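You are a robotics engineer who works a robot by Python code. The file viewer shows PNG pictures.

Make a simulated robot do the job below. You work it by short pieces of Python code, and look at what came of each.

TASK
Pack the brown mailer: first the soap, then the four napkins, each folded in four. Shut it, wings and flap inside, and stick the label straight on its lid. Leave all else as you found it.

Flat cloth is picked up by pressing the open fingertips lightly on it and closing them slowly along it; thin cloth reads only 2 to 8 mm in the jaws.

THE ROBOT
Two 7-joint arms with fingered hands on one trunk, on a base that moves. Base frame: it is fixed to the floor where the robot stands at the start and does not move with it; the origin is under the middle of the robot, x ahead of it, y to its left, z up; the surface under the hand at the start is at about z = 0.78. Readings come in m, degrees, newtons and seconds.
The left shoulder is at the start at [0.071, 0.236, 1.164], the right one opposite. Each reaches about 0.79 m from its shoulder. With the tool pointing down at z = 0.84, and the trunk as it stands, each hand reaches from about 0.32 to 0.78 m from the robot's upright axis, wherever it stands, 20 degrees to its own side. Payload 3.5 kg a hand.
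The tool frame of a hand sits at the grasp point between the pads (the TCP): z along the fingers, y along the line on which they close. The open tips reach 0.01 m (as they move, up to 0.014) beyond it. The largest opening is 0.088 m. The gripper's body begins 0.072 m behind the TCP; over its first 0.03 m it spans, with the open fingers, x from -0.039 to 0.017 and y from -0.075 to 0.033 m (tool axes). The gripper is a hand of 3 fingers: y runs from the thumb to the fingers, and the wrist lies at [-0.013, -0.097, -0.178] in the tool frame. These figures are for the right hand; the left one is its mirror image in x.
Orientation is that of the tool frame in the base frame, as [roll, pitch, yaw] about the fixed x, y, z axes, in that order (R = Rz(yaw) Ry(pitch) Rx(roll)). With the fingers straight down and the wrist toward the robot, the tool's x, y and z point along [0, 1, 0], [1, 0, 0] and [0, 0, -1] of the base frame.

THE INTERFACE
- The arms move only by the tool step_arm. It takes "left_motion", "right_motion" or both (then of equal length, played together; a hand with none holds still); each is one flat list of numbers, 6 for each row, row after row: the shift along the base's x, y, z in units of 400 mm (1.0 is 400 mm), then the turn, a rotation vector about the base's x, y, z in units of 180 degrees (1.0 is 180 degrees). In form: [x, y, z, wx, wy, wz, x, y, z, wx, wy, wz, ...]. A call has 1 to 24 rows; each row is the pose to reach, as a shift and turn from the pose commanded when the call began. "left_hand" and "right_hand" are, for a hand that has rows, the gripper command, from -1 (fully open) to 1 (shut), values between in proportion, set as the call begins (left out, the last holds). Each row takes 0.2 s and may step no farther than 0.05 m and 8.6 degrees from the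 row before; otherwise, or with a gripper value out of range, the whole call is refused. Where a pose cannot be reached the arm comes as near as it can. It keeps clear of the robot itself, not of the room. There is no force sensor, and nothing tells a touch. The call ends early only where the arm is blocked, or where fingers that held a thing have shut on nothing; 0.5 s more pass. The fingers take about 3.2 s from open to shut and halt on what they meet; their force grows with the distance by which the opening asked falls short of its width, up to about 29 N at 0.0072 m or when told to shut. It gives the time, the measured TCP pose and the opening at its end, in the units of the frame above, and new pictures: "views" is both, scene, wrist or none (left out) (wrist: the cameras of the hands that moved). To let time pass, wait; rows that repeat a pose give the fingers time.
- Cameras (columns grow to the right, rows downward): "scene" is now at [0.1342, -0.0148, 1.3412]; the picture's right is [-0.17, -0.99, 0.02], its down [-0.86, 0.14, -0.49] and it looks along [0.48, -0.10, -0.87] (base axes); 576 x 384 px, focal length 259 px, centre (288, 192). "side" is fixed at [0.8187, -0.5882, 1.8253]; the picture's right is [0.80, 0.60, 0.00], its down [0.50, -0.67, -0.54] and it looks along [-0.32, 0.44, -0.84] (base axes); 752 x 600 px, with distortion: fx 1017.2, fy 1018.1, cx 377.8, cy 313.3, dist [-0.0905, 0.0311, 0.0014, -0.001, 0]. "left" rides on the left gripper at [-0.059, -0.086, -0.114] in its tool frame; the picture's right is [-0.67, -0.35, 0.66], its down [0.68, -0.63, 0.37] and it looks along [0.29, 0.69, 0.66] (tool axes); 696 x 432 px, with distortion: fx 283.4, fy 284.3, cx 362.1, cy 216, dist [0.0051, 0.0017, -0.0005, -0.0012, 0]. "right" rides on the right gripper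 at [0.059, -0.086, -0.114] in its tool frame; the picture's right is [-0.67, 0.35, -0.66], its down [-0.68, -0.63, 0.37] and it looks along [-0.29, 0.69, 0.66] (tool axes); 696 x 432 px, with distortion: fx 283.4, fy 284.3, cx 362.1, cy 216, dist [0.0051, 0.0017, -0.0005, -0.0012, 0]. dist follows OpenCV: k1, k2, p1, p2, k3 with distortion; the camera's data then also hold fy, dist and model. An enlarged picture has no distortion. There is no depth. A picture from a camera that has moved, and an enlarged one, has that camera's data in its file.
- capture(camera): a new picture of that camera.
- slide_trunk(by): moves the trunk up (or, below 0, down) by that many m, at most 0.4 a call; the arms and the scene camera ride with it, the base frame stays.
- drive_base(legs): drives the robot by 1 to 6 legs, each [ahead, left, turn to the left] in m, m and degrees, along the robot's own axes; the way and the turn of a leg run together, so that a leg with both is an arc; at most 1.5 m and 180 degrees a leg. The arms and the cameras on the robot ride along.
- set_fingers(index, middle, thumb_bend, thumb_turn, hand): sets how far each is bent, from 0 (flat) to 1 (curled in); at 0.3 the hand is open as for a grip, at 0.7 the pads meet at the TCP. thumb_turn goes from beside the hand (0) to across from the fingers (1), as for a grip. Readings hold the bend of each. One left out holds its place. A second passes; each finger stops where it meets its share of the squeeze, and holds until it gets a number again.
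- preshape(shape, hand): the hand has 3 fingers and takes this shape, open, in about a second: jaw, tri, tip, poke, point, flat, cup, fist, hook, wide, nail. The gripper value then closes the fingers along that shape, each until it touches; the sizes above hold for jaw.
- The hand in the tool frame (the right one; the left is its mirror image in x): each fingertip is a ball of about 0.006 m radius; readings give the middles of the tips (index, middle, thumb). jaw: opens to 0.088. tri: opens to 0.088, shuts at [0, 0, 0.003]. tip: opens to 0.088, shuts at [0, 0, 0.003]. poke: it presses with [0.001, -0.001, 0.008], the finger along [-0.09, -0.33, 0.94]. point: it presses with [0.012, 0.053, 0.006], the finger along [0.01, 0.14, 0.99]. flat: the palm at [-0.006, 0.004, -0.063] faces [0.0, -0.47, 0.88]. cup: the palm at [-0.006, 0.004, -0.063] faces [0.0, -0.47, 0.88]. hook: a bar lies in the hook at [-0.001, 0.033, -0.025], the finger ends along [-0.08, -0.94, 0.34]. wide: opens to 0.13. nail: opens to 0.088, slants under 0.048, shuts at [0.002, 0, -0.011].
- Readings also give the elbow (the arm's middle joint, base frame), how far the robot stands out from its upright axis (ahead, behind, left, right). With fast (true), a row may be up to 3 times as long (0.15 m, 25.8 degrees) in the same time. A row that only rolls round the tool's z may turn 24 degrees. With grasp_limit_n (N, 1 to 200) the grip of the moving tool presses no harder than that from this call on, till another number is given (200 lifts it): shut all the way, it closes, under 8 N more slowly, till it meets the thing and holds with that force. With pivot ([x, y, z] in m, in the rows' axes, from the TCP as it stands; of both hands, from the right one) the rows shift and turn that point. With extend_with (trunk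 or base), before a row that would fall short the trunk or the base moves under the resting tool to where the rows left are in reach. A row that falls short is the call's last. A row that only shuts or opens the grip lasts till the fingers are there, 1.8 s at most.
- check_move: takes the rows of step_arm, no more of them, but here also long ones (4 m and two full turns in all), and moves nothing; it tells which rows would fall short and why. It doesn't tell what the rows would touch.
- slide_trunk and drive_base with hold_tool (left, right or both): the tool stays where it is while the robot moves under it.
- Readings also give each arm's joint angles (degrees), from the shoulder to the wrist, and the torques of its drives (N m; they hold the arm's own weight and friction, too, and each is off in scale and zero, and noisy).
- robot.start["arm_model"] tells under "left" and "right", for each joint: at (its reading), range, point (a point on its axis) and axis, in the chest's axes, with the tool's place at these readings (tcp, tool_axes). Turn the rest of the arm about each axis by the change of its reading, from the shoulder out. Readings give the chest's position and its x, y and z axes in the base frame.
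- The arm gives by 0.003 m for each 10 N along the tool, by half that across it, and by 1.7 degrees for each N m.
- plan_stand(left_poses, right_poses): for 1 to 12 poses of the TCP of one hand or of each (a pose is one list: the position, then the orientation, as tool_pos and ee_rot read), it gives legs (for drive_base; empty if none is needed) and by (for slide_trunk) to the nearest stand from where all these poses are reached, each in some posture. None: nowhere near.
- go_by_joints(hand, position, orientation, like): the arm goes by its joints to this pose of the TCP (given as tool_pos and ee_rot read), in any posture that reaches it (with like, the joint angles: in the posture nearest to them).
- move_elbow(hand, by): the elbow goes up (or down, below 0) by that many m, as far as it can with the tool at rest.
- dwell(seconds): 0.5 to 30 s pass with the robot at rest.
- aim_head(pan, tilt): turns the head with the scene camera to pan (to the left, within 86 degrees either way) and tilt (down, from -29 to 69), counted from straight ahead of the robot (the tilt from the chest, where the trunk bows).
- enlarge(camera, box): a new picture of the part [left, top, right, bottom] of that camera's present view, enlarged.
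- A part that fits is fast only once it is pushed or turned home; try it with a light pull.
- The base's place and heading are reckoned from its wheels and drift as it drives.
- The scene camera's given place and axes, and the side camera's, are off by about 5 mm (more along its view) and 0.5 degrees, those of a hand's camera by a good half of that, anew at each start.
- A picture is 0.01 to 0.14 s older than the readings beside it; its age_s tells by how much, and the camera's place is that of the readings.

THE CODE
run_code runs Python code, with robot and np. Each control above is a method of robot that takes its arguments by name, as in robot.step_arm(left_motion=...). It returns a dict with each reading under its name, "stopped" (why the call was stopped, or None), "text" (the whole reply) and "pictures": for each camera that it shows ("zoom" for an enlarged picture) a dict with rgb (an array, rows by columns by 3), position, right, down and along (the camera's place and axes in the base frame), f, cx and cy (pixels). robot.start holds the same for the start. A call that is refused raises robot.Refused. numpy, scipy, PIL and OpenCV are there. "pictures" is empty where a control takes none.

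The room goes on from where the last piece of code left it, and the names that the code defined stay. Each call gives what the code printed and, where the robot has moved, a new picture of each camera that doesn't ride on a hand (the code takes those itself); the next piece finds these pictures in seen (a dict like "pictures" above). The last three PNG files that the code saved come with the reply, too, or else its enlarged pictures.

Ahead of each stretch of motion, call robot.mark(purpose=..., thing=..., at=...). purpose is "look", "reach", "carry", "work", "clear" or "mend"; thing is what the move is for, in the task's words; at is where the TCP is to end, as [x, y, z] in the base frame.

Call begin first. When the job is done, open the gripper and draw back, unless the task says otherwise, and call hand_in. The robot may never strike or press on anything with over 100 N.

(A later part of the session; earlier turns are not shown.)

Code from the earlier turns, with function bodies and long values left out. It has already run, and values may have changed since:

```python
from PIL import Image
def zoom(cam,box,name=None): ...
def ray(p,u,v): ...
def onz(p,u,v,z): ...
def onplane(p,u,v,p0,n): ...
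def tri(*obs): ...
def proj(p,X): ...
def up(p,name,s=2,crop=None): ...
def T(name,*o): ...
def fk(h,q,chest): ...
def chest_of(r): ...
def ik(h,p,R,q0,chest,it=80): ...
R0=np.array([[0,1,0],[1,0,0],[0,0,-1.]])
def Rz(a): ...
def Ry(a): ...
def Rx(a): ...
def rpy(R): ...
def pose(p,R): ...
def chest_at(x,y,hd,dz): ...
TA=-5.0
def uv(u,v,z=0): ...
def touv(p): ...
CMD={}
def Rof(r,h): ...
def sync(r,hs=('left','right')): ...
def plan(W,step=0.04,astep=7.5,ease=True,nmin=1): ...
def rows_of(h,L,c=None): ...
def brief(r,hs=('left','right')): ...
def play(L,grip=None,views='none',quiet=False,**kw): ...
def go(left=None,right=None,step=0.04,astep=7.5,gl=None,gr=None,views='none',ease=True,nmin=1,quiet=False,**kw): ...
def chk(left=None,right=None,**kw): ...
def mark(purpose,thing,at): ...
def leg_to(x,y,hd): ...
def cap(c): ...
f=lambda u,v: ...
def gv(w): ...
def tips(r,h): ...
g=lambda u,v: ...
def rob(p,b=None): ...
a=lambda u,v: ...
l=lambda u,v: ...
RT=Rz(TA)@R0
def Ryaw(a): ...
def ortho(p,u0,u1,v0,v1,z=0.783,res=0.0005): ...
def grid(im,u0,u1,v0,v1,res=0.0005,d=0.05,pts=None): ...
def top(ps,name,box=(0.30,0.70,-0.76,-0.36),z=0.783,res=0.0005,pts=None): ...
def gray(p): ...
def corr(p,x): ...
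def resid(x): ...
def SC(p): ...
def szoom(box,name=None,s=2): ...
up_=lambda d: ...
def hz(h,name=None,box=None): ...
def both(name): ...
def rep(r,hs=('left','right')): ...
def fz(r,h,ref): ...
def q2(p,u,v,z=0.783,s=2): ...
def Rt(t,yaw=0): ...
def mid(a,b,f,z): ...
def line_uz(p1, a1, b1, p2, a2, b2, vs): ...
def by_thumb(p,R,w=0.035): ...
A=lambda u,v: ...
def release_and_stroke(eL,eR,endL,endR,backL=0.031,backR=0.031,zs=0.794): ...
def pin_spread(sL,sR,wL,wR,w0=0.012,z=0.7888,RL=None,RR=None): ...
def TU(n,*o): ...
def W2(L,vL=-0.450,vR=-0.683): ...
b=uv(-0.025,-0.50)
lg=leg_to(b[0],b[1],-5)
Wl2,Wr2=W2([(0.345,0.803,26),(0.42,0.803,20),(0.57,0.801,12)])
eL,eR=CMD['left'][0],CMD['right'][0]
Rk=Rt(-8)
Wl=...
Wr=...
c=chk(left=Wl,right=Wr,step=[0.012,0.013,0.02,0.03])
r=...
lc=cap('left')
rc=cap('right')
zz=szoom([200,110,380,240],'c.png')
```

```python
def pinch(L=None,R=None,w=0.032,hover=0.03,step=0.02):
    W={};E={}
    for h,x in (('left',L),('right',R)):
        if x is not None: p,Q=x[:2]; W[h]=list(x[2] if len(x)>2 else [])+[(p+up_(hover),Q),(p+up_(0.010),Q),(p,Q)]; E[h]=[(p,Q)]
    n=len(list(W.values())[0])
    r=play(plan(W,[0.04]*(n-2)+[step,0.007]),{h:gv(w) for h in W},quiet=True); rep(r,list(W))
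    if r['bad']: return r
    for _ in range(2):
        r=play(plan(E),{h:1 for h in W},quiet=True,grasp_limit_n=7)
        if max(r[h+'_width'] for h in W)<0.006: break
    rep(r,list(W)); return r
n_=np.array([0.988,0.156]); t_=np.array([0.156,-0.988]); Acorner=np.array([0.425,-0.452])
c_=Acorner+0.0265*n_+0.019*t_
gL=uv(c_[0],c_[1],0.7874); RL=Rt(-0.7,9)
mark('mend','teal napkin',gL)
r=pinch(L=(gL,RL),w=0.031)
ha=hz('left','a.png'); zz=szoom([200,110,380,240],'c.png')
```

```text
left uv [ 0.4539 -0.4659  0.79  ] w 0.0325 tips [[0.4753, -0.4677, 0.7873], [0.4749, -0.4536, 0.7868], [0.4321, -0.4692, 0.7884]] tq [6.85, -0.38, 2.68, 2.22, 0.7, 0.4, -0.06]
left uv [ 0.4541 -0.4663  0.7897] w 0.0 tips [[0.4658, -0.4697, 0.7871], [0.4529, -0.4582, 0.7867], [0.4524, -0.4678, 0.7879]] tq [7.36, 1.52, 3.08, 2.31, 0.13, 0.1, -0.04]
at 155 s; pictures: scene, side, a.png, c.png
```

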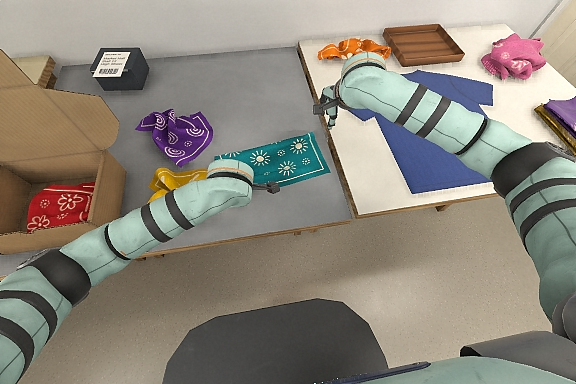

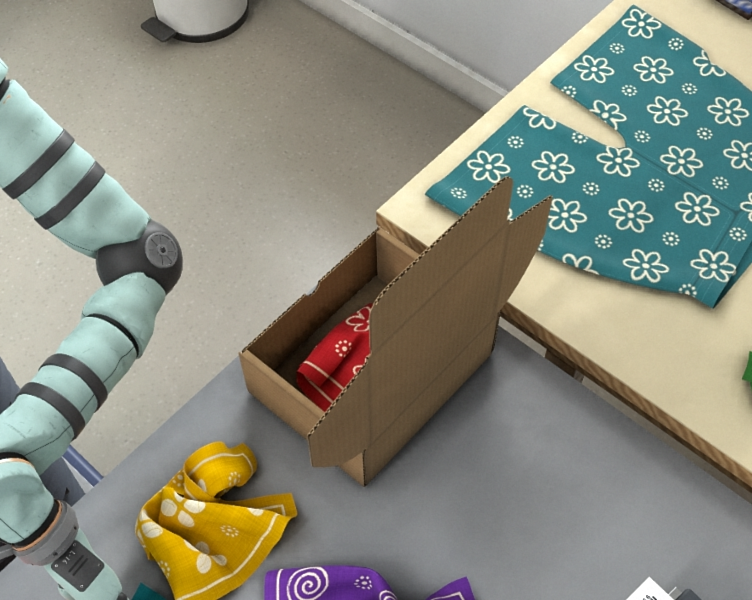

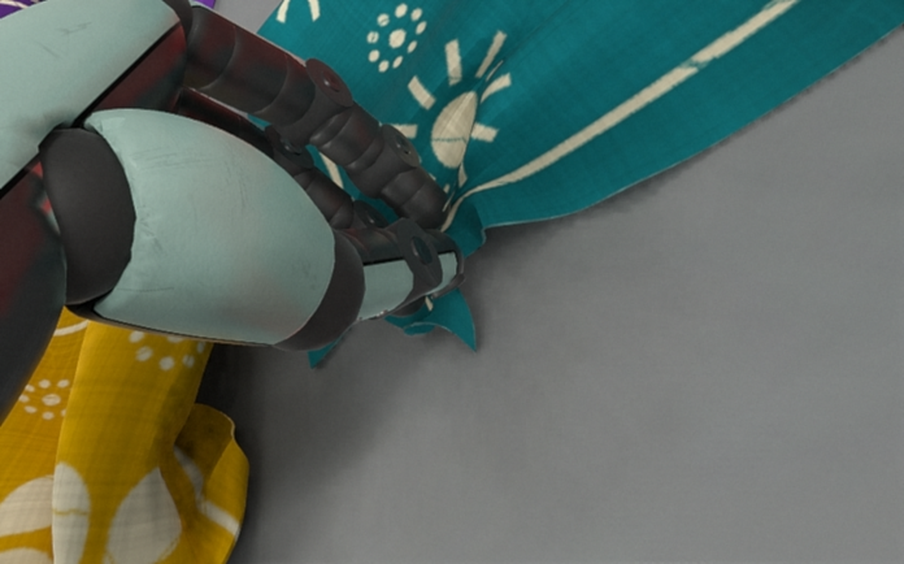

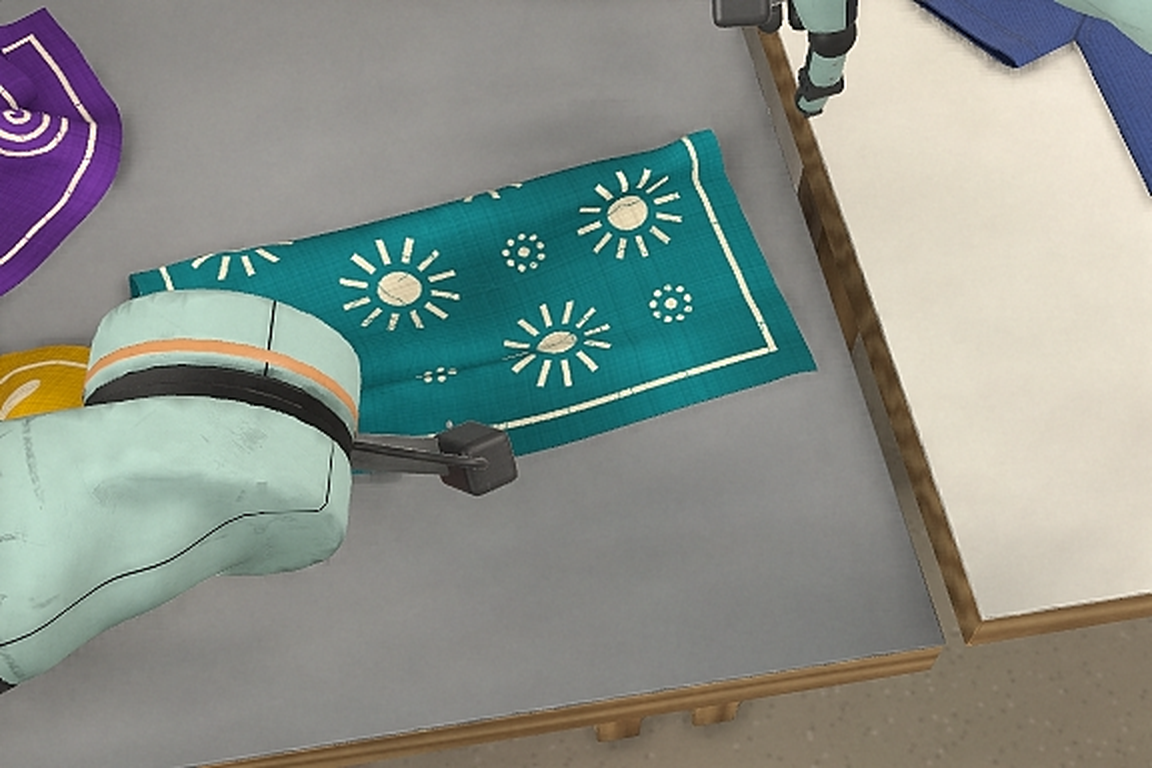

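```python
print('bottom corner',touv(onz(ha,312/1.3,366/1.3,0.783)))
r=go(left=[(gL+up_(0.014),RL),(gL+uv(0.008,0.003,0.035),RL)],step=[0.008,0.012],gl=1,grasp_limit_n=15); rep(r,['left'])
lc=cap('left'); ha=hz('left','a.png',box=[300,170,620,432]); zz=szoom([200,110,380,240],'c.png'); zs1=zoom('side',[0,480,150,600],'b.png')
```

```text
bottom corner [ 0.4485 -0.4205  0.783 ]
left [0.42, -0.5011, 0.8222] [179.4, 0.1, 93.9] w 0.0 q [47.9, 22.8, -52.9, 104.4, 49.6, -118.2, 113.9] elb [0.233, -0.224, 0.948]
left uv [ 0.4621 -0.4626  0.8222] w 0.0 tips [[0.4744, -0.4658, 0.8194], [0.4578, -0.4564, 0.8189], [0.4626, -0.4647, 0.8201]] tq [10.68, -0.21, 5.01, 3.89, -0.36, -0.1, 0.0]
at 157 s; pictures: scene, side, a.png, c.png, b.png
```

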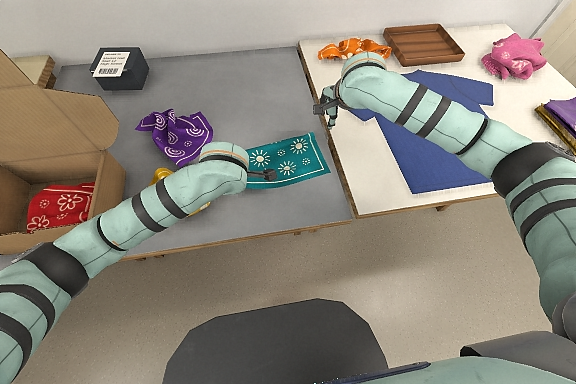

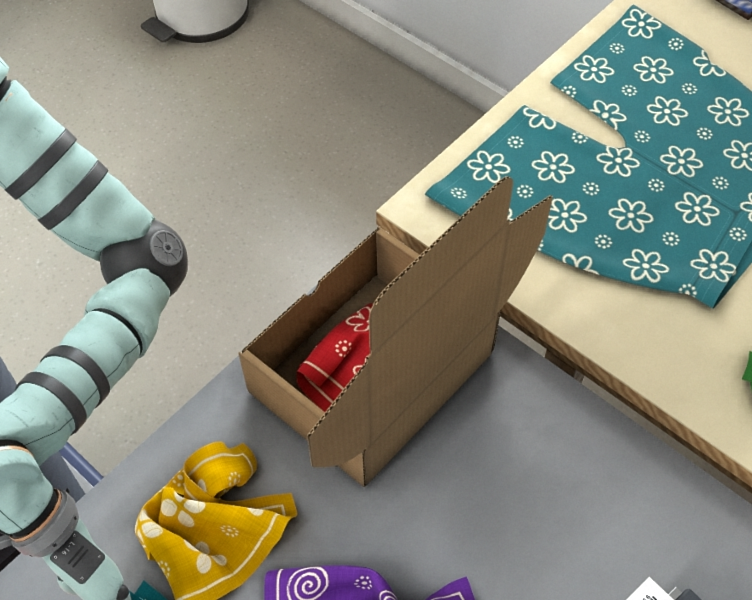

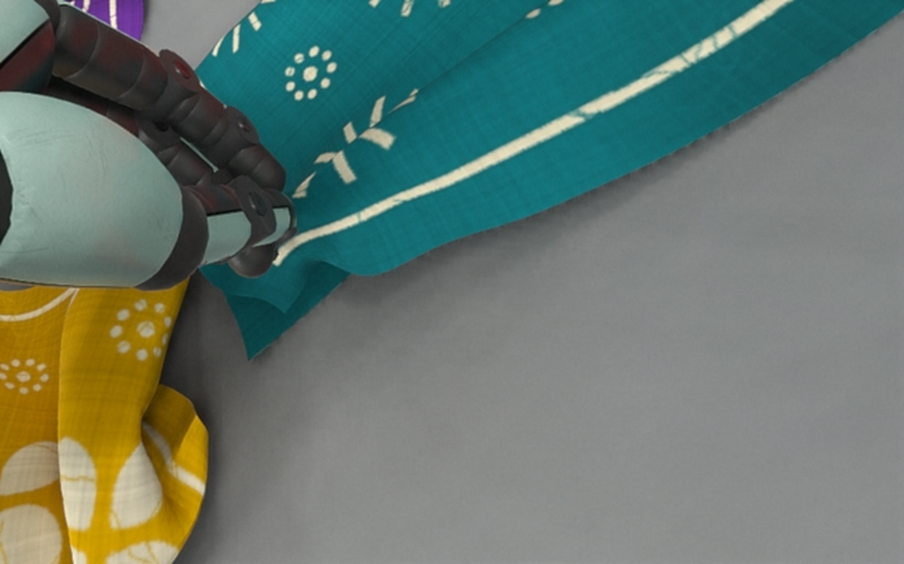

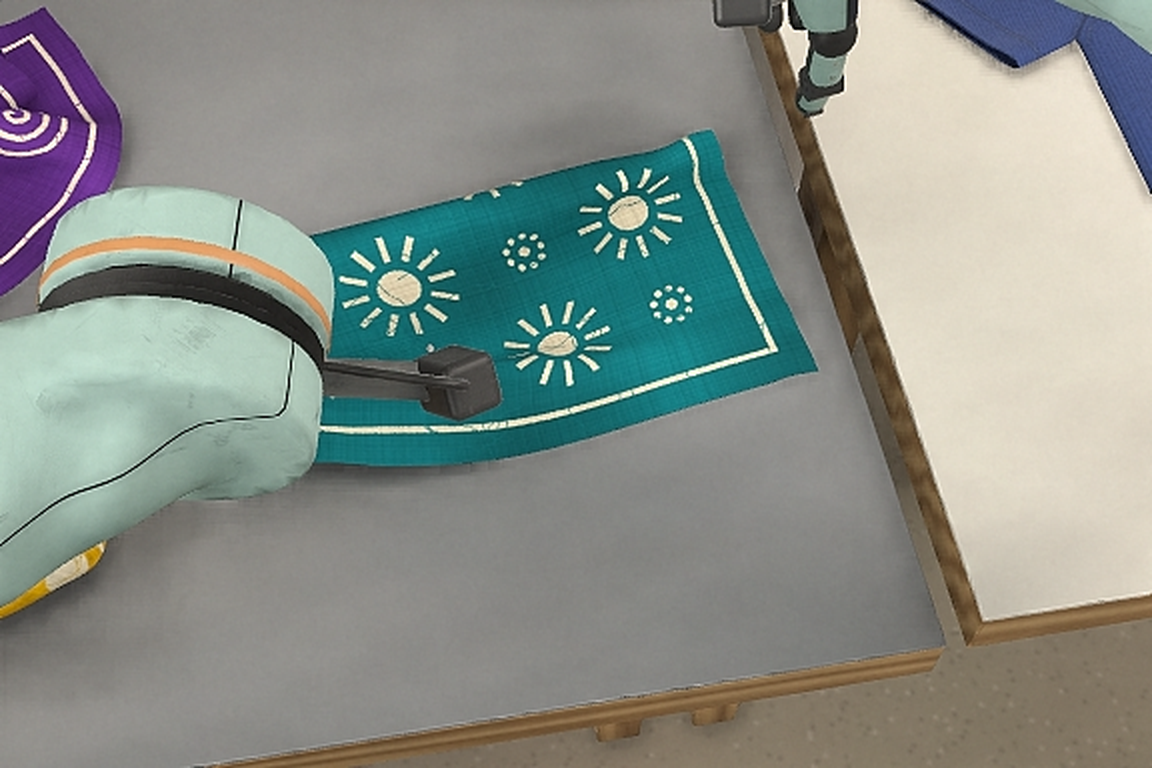

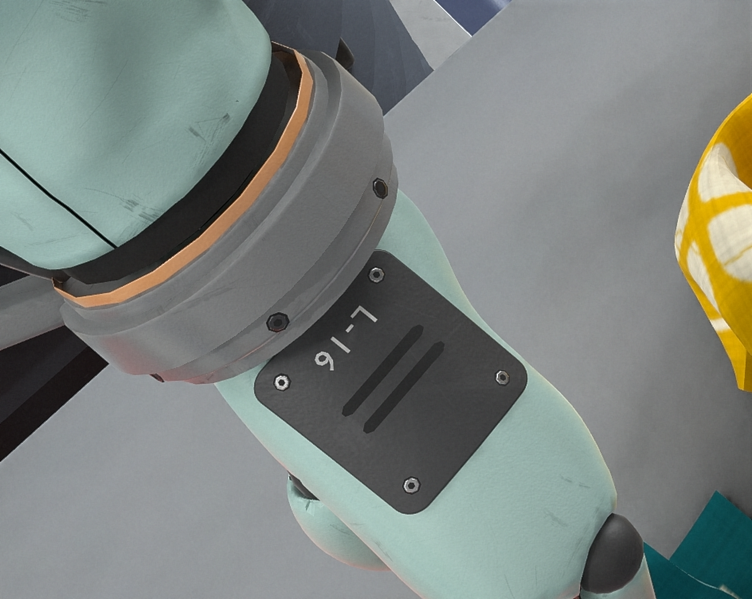

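```python
r=go(left=[(uv(0.425,-0.43,0.83),Rt(-5,-20))],gl=gv(0.035),step=0.008); rep(r,['left'])
lc=cap('left'); ha=hz('left','a.png',box=[300,60,696,330]); zz=szoom([200,110,380,240],'c.png'); zs1=zoom('side',[50,520,150,600]); top([zz,lc],'b.png',box=(0.40,0.64,-0.74,-0.38),z=0.784)
```

```text
left [0.3861, -0.4645, 0.8299] [174.9, -0.2, 64.9] w 0.0348 q [45.6, 43.1, -58.5, 120.9, 44.2, -87.6, 85.5] elb [0.222, -0.126, 0.9849]
left uv [ 0.4251 -0.4291  0.8299] w 0.0348 tips [[0.4456, -0.4416, 0.8285], [0.4502, -0.4287, 0.8295], [0.4031, -0.4205, 0.8258]] tq [9.31, 2.66, 5.42, 3.19, -0.18, 0.13, -0.03]
at 159 s; pictures: scene, side, a.png, c.png, b.png
```

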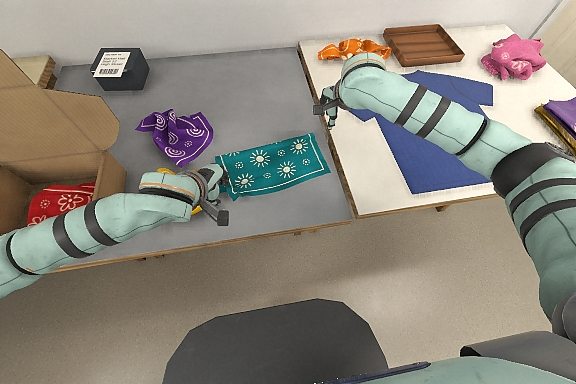

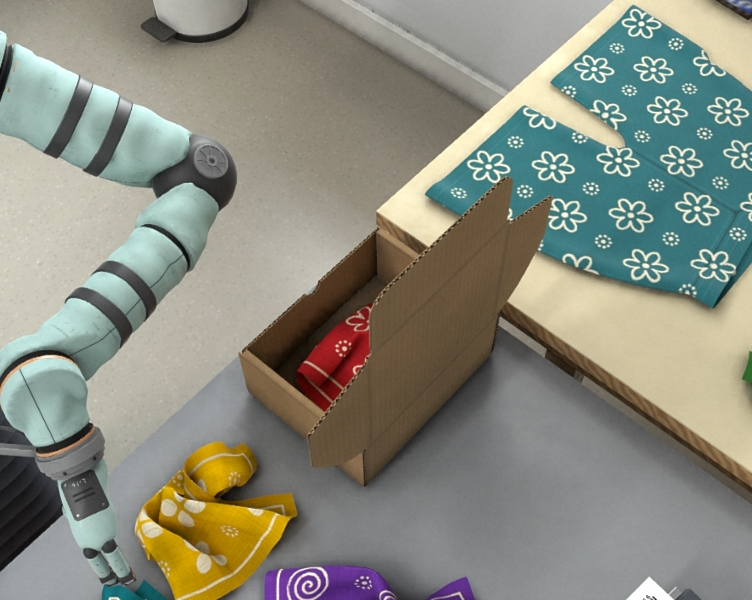

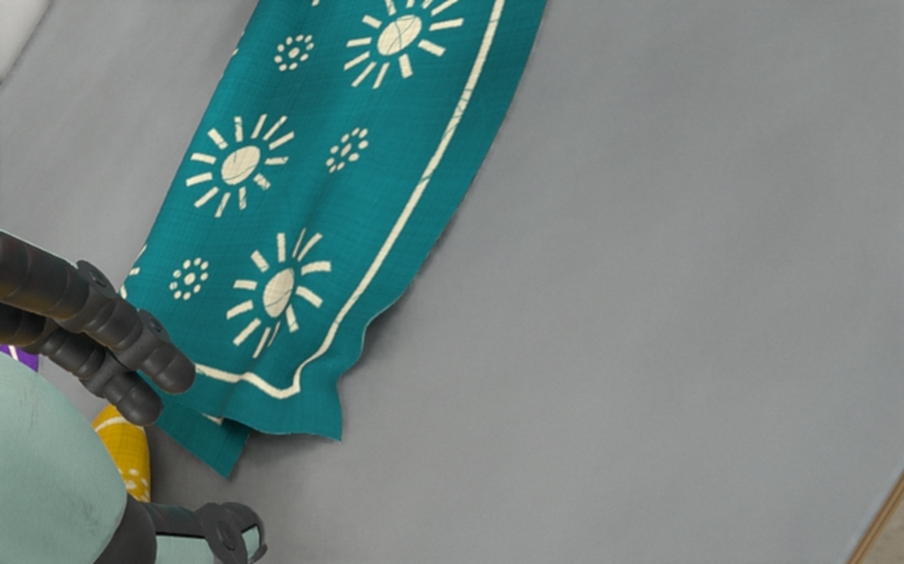

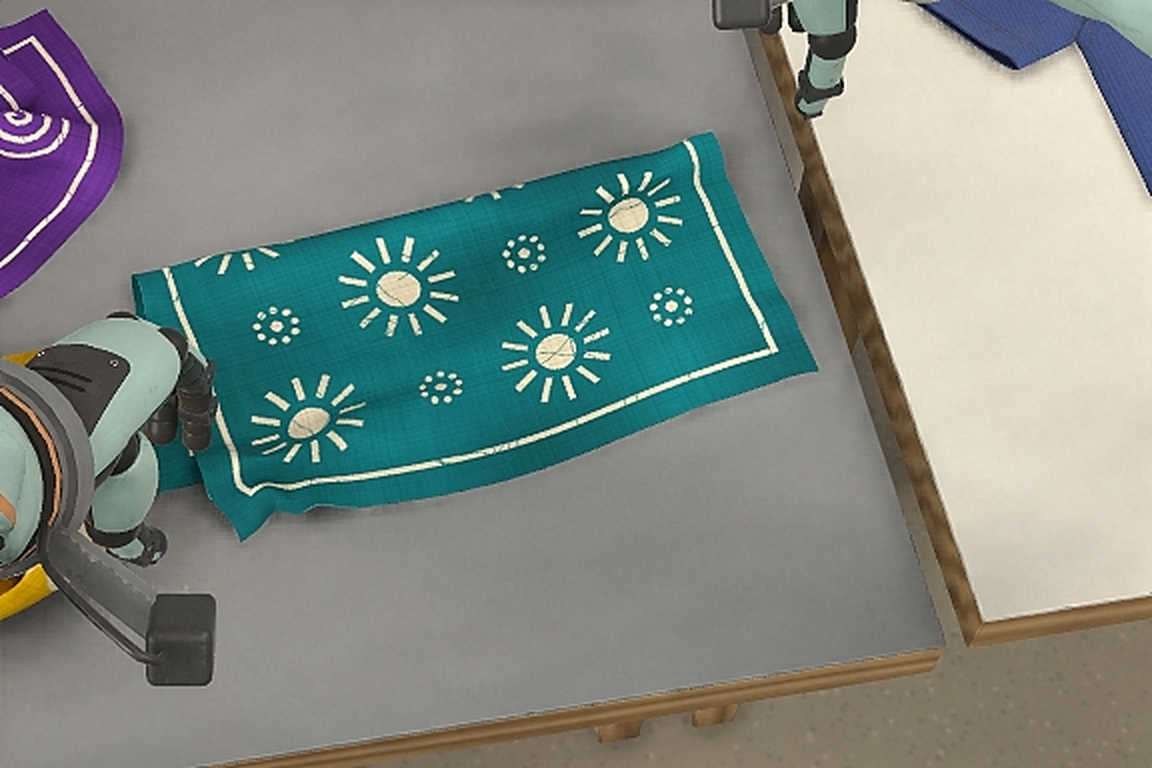

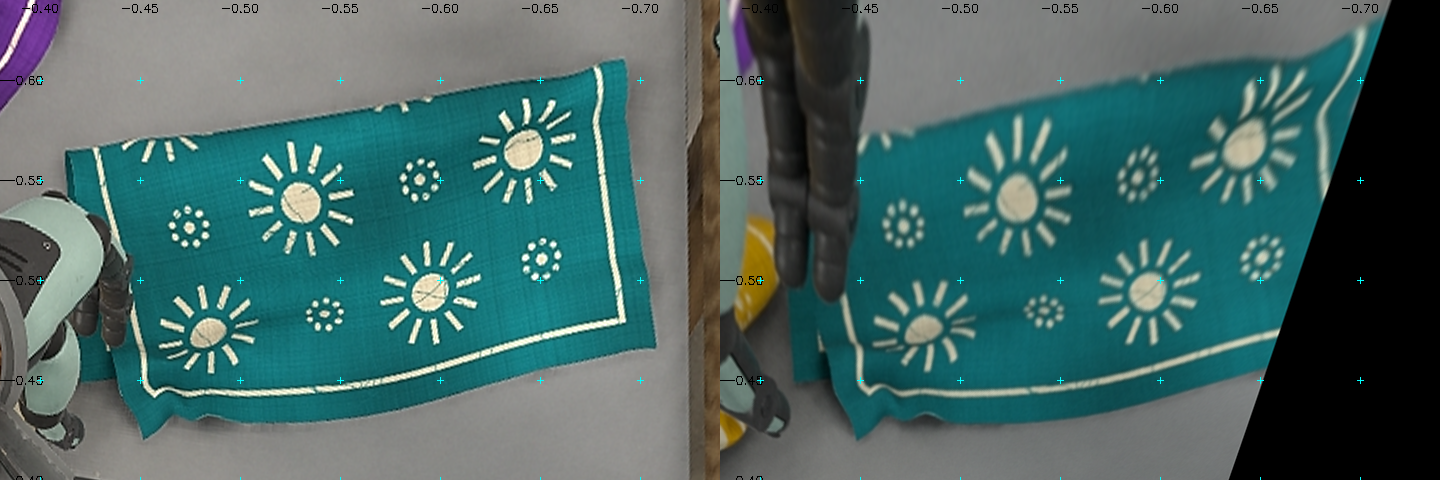

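```python
RL=Rz(TA-86)@Ry(-0.7)@R0
gL=uv(0.4395,-0.4715,0.7874)
mark('mend','teal napkin',gL)
r=pinch(L=(gL,RL),w=0.031,hover=0.035)
ha=hz('left','a.png',box=[300,130,620,432]); zz=szoom([200,110,380,240],'c.png')
```

```text
left uv [ 0.4395 -0.4709  0.7905] w 0.0284 tips [[0.4361, -0.4916, 0.7868], [0.4506, -0.493, 0.7866], [0.4383, -0.4488, 0.7869]] tq [9.56, 2.46, 3.31, 0.85, -0.1, -0.3, -0.07]
left uv [ 0.4398 -0.4709  0.791 ] w 0.0 tips [[0.4336, -0.4703, 0.7885], [0.4486, -0.4718, 0.7868], [0.4401, -0.46, 0.7871]] tq [8.82, 3.3, 3.14, 1.15, -0.2, -0.18, -0.17]
at 163 s; pictures: scene, side, a.png, c.png
```

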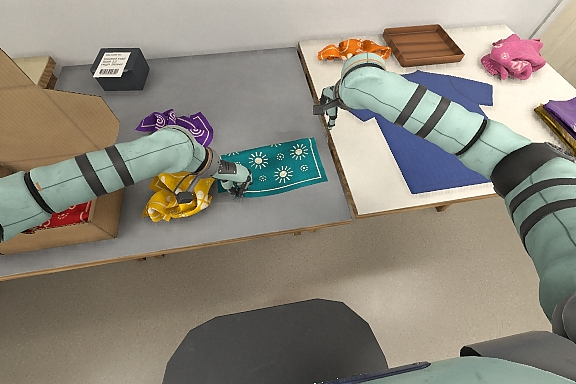

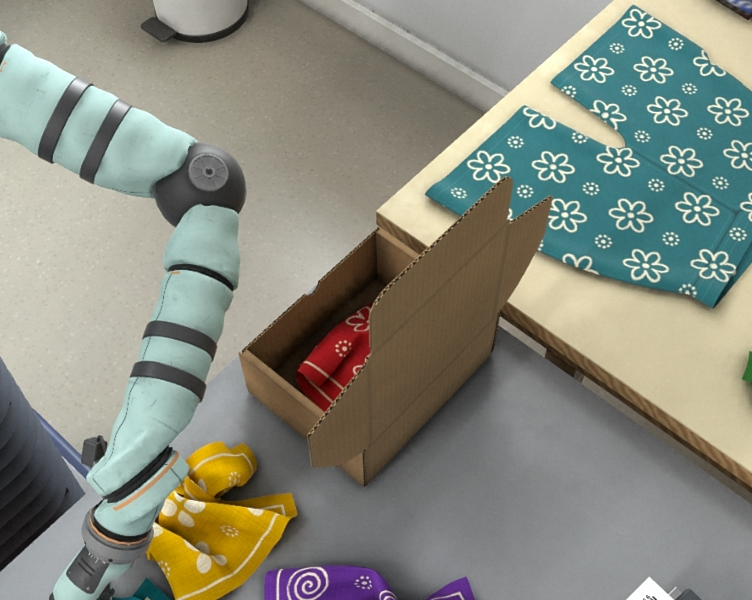

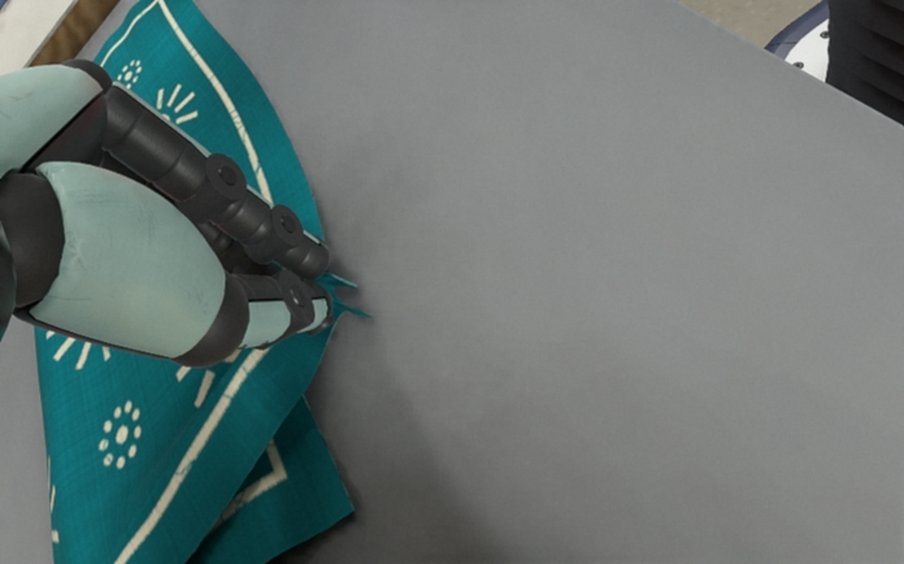

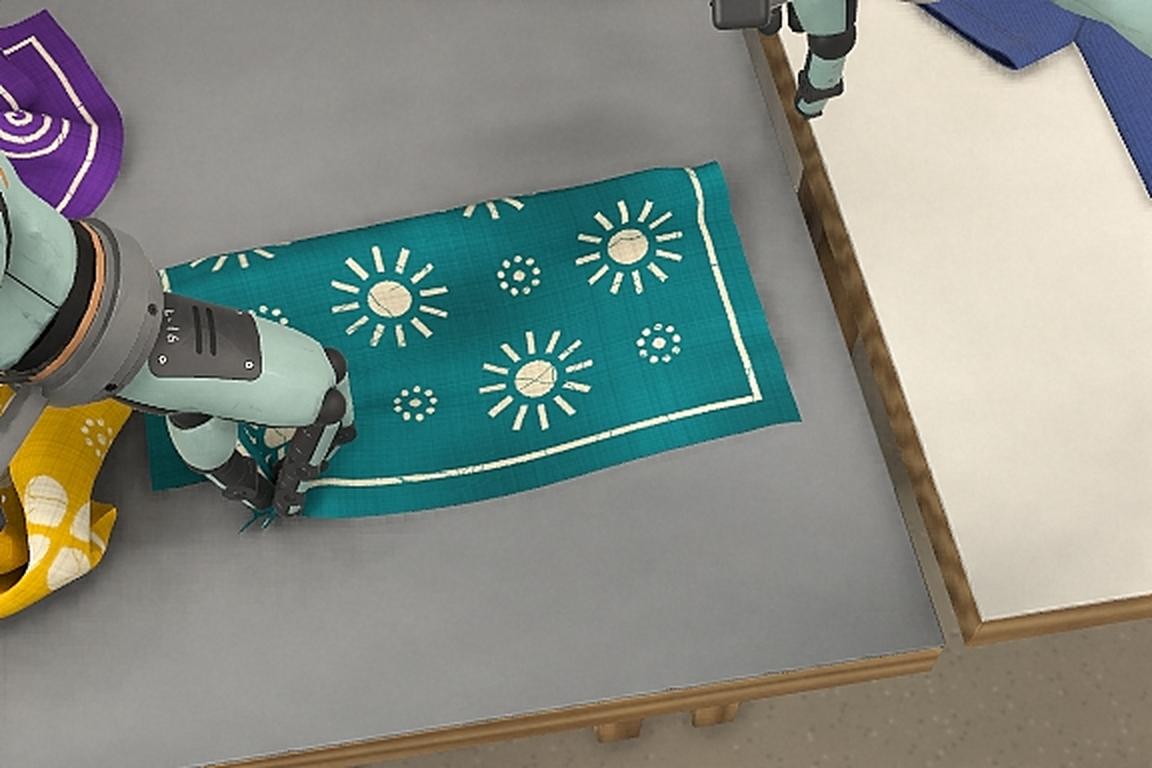

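```python
for n,(u,v) in dict(B=(801,421),e1=(700,432),e2=(600,458),side=(775,340),foldR=(718,162),sun=(627,246),foldM=(640,172),botL=(153,491)).items(): print(n,q2(zz,u,v))
rc=cap('right'); up(rc,'a.png',1.5); print(touv(onz(ha,354/1.3,512/1.3,0.782)))
```

```text
B [ 0.4416 -0.6944  0.783 ]
e1 [ 0.4429 -0.6497  0.783 ]
e2 [ 0.4367 -0.6047  0.783 ]
side [ 0.4852 -0.6935  0.783 ]
foldR [ 0.5914 -0.6914  0.783 ]
sun [ 0.5476 -0.6381  0.783 ]
foldM [ 0.5908 -0.6529  0.783 ]
botL [ 0.4499 -0.4175  0.783 ]
[ 0.4546 -0.4118  0.782 ]
at 163 s; pictures: a.png
```

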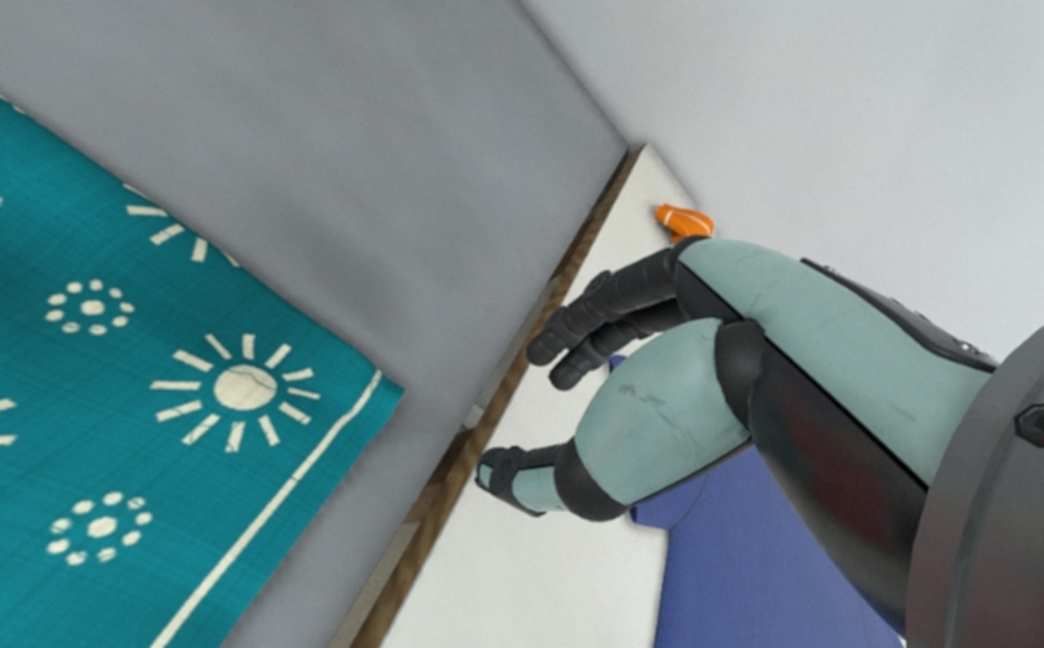

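```python
RR=Ryaw(90); gR=uv(0.4515,-0.6665,0.7876)
Wr=[(uv(0.49,-0.69,0.85),Ryaw(60)),(gR+up_(0.03),RR),(gR+up_(0.01),RR),(gR,RR)]
c=chk(right=Wr)
if 'fall short' not in c['text']:
    r=go(right=Wr,step=[0.04,0.03,0.02,0.007],gr=gv(0.031),quiet=True); rep(r,['right'])
    gR=gR+uv(0,0.012,0)
    r=go(right=[(gR,RR)],gr=1,grasp_limit_n=7,nmin=9,ease=False,quiet=True); rep(r)
    hb=hz('right','a.png',box=[100,130,420,432]); zz=szoom([200,110,380,240],'c.png')
```

```text
14 rows; every row is in reach
right uv [ 0.4515 -0.666   0.7899] w 0.0319 tips [[0.447, -0.645, 0.7871], [0.4606, -0.6448, 0.7872], [0.452, -0.6888, 0.7878]] tq [9.81, 4.2, 3.15, 2.36, 0.05, -0.03, 0.05]
left uv [ 0.4394 -0.4711  0.791 ] w 0.0 tips [[0.434, -0.4692, 0.7892], [0.4482, -0.4721, 0.7868], [0.441, -0.4602, 0.7877]] tq [9.2, 2.8, 3.22, 0.51, -0.23, -0.33, -0.08]
right uv [ 0.4518 -0.6539  0.791 ] w 0.0 tips [[0.4469, -0.6514, 0.788], [0.4615, -0.6562, 0.7871], [0.4536, -0.6643, 0.7867]] tq [8.56, 4.4, 2.21, 1.83, -0.28, -0.1, -0.01]
at 169 s; pictures: scene, side, a.png, c.png
```

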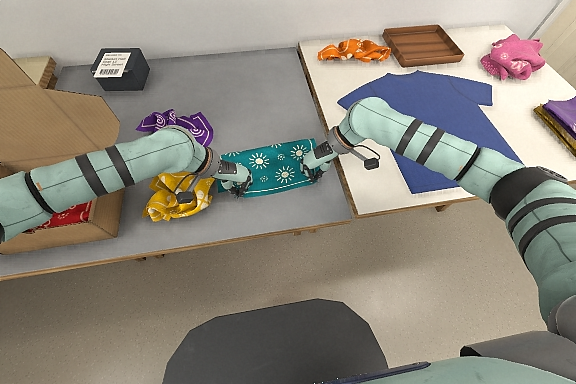

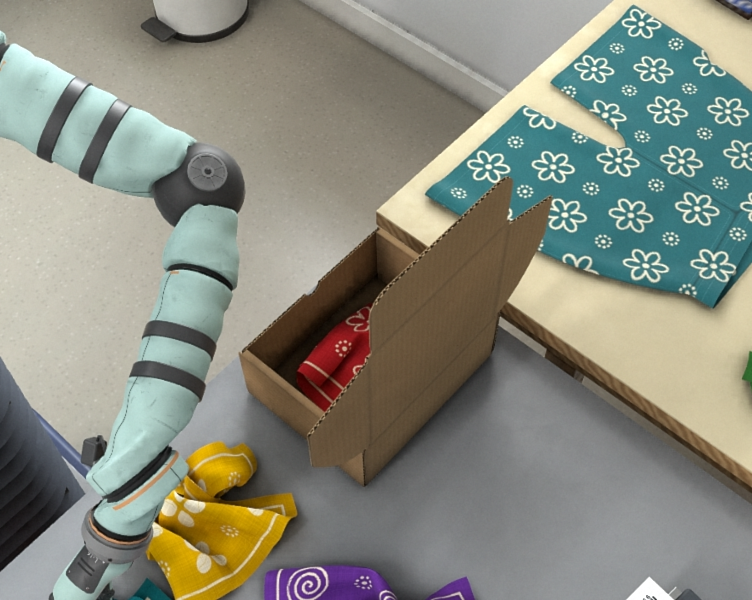

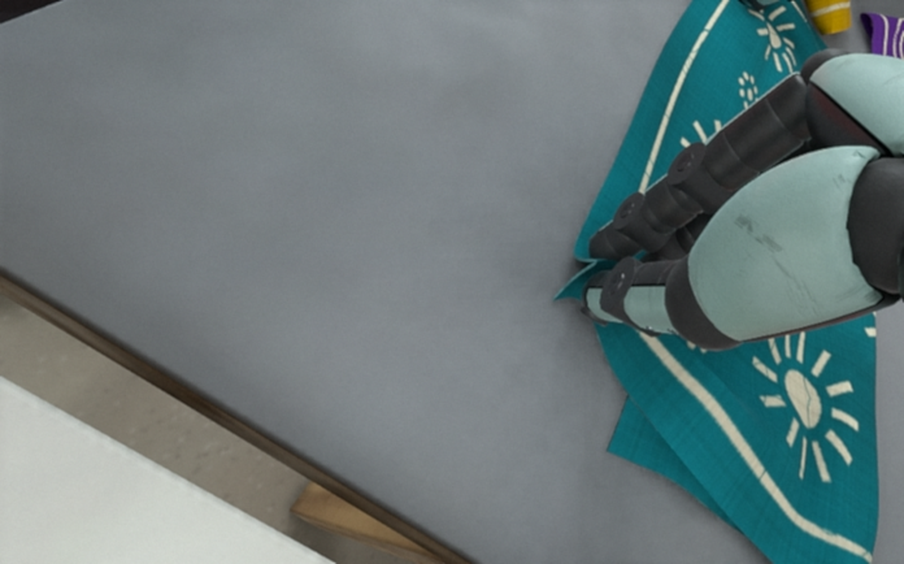

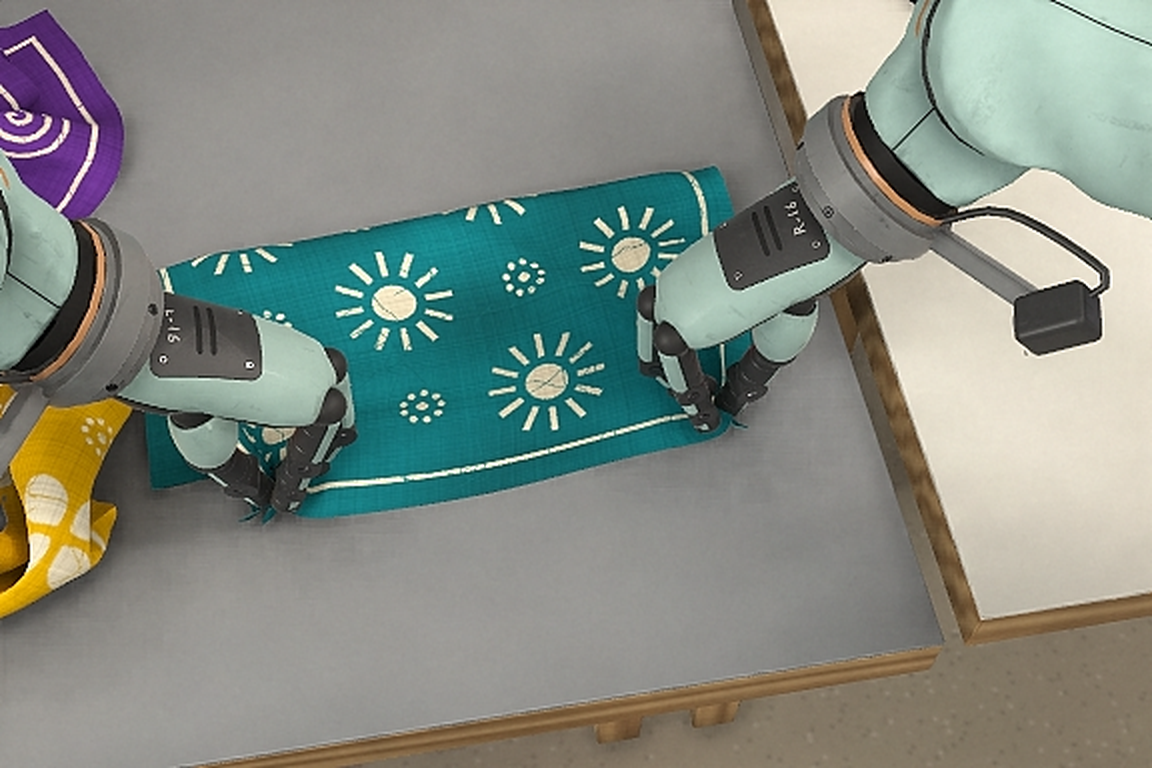

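```python
print('botR',touv(onz(hb,609/1.3,452/1.3,0.782)))
def Rside(h,tilt=0,yaw=0): return Rz(TA+yaw)@Ry(-tilt)@Rz(-90 if h=='left' else 90)@R0
Wl=[(gL+up_(0.015),RL),(uv(0.50,-0.464,0.855),Rside('left',10,4)),(uv(0.572,-0.460,0.89),Rside('left',22,4))]
Wr=[(gR+up_(0.015),RR),(uv(0.516,-0.647,0.855),Rside('right',10,4)),(uv(0.588,-0.643,0.89),Rside('right',22,4))]
c=chk(left=Wl,right=Wr,step=[0.01,0.022,0.022])
if 'fall short' not in c['text']:
    r=go(left=Wl,right=Wr,step=[0.01,0.022,0.022],gl=1,gr=1,grasp_limit_n=15); rep(r)
    zz=szoom([190,100,385,235],'c.png'); top([zz],'b.png',z=0.783)
```

```text
botR [ 0.4779 -0.694   0.782 ]
11 rows; ['every row is in reach']
left [0.5297, -0.5068, 0.8898] [179.8, -21.6, -0.9] w 0.0 q [72.7, 41.2, -64.9, 81.9, 95.4, -51.9, -28.7] elb [0.302, -0.179, 1.0869]
right [0.5303, -0.691, 0.8899] [179.7, 22.0, 178.7] w 0.0 q [59.8, 41.4, -40.5, 74.4, 107.5, -73.1, -52.2] elb [0.207, -0.901, 1.041]
left uv [ 0.5719 -0.4587  0.8898] w 0.0 tips [[0.5665, -0.4573, 0.8861], [0.5829, -0.4595, 0.8904], [0.5746, -0.4548, 0.8898]] tq [13.6, 3.74, 6.6, 1.35, 0.12, 0.41, -0.01]
right uv [ 0.5885 -0.6422  0.8899] w 0.0 tips [[0.5857, -0.6415, 0.8851], [0.5969, -0.6417, 0.889], [0.5914, -0.6503, 0.887]] tq [14.48, 4.88, 5.12, 2.77, 0.26, 0.35, 0.03]
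at 172 s; pictures: scene, side, c.png, b.png
```

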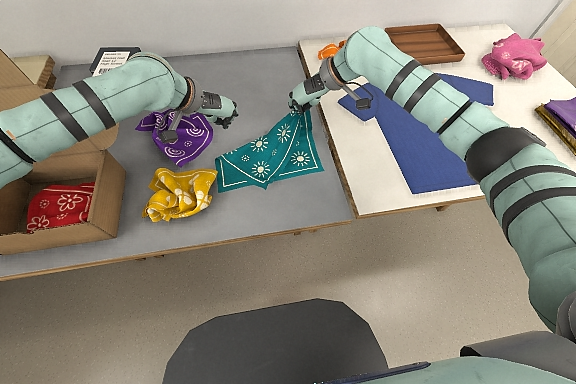

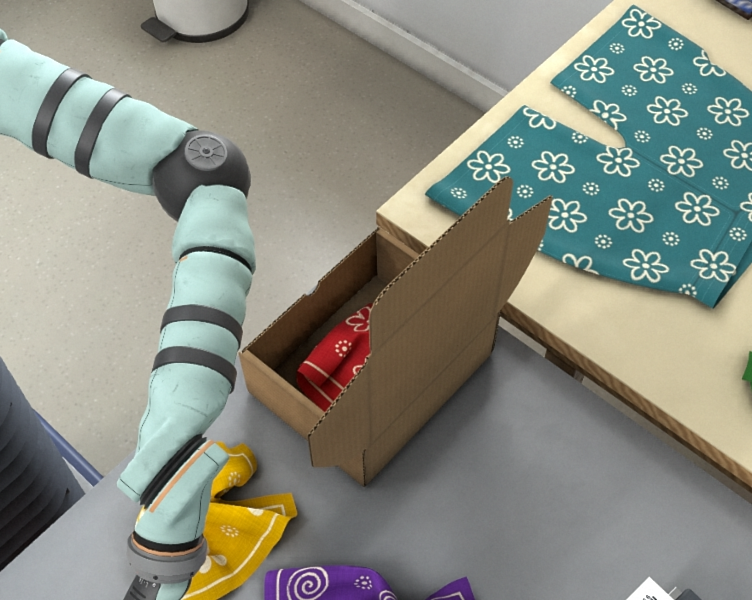

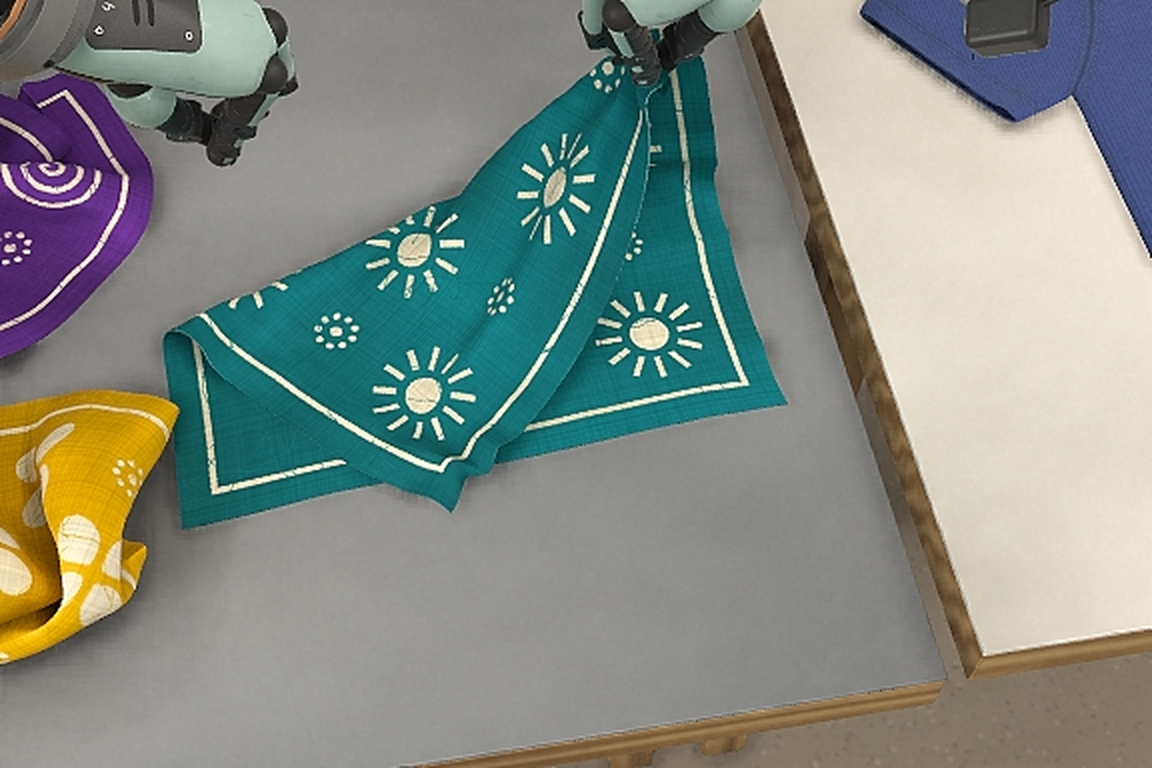

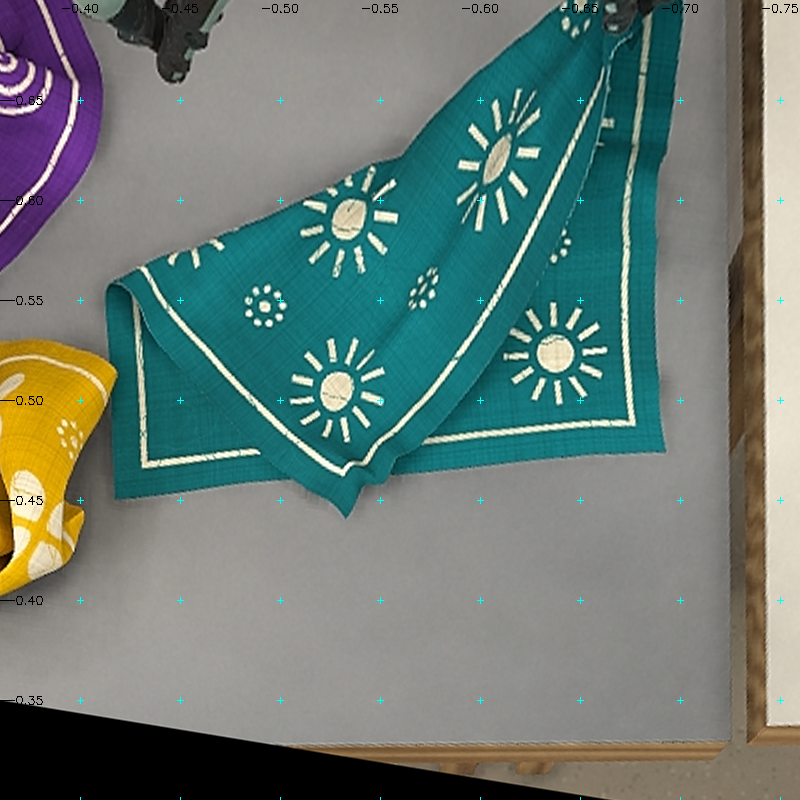

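```python
mark('mend','teal napkin',uv(0.50,-0.67,0.79))
Wr=[(uv(0.63,-0.645,0.875),Rside('right',32,0)),(uv(0.665,-0.645,0.83),Rside('right',38,0))]
Wl=[(uv(0.53,-0.45,0.875),Ryaw(-50)),(uv(0.49,-0.44,0.85),Ryaw(-15))]
c=chk(left=Wl,right=Wr,step=0.022)
if 'fall short' not in c['text']:
    r=go(left=Wl,right=Wr,step=0.022,gl=gv(0.034),quiet=True)
    r=go(right=[(uv(0.665,-0.645,0.835),Rside('right',36,0))],gr=gv(0.034),nmin=5,ease=False,quiet=True)
    r=go(right=[(uv(0.63,-0.66,0.885),Rside('right',22,-20)),(uv(0.52,-0.68,0.85),Ryaw(15))],step=0.035); rep(r)
    zz=szoom([190,100,385,235],'c.png'); lc=cap('left'); rc=cap('right'); top([zz,lc,rc],'b.png',box=(0.42,0.70,-0.72,-0.40),res=0.0006)
```

```text
12 rows; ['every row is in reach']
right [0.4585, -0.7225, 0.8503] [179.8, 0.1, 99.9] w 0.0339 q [45.4, 47.6, -41.3, 104.3, 60.7, -80.9, 62.6] elb [0.147, -0.94, 1.004]
left uv [ 0.4902 -0.4388  0.8501] w 0.0339 tips [[0.5113, -0.4499, 0.8461], [0.5152, -0.435, 0.8474], [0.4673, -0.4328, 0.8471]] tq [11.98, 2.63, 6.65, 1.74, -0.27, 0.1, -0.01]
right uv [ 0.5197 -0.6798  0.8503] w 0.0339 tips [[0.5404, -0.6688, 0.8474], [0.5448, -0.6817, 0.8471], [0.4969, -0.6858, 0.8484]] tq [12.12, 4.27, 5.25, 2.77, -0.06, 0.23, 0.0]
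at 180 s; pictures: scene, side, c.png, b.png
```

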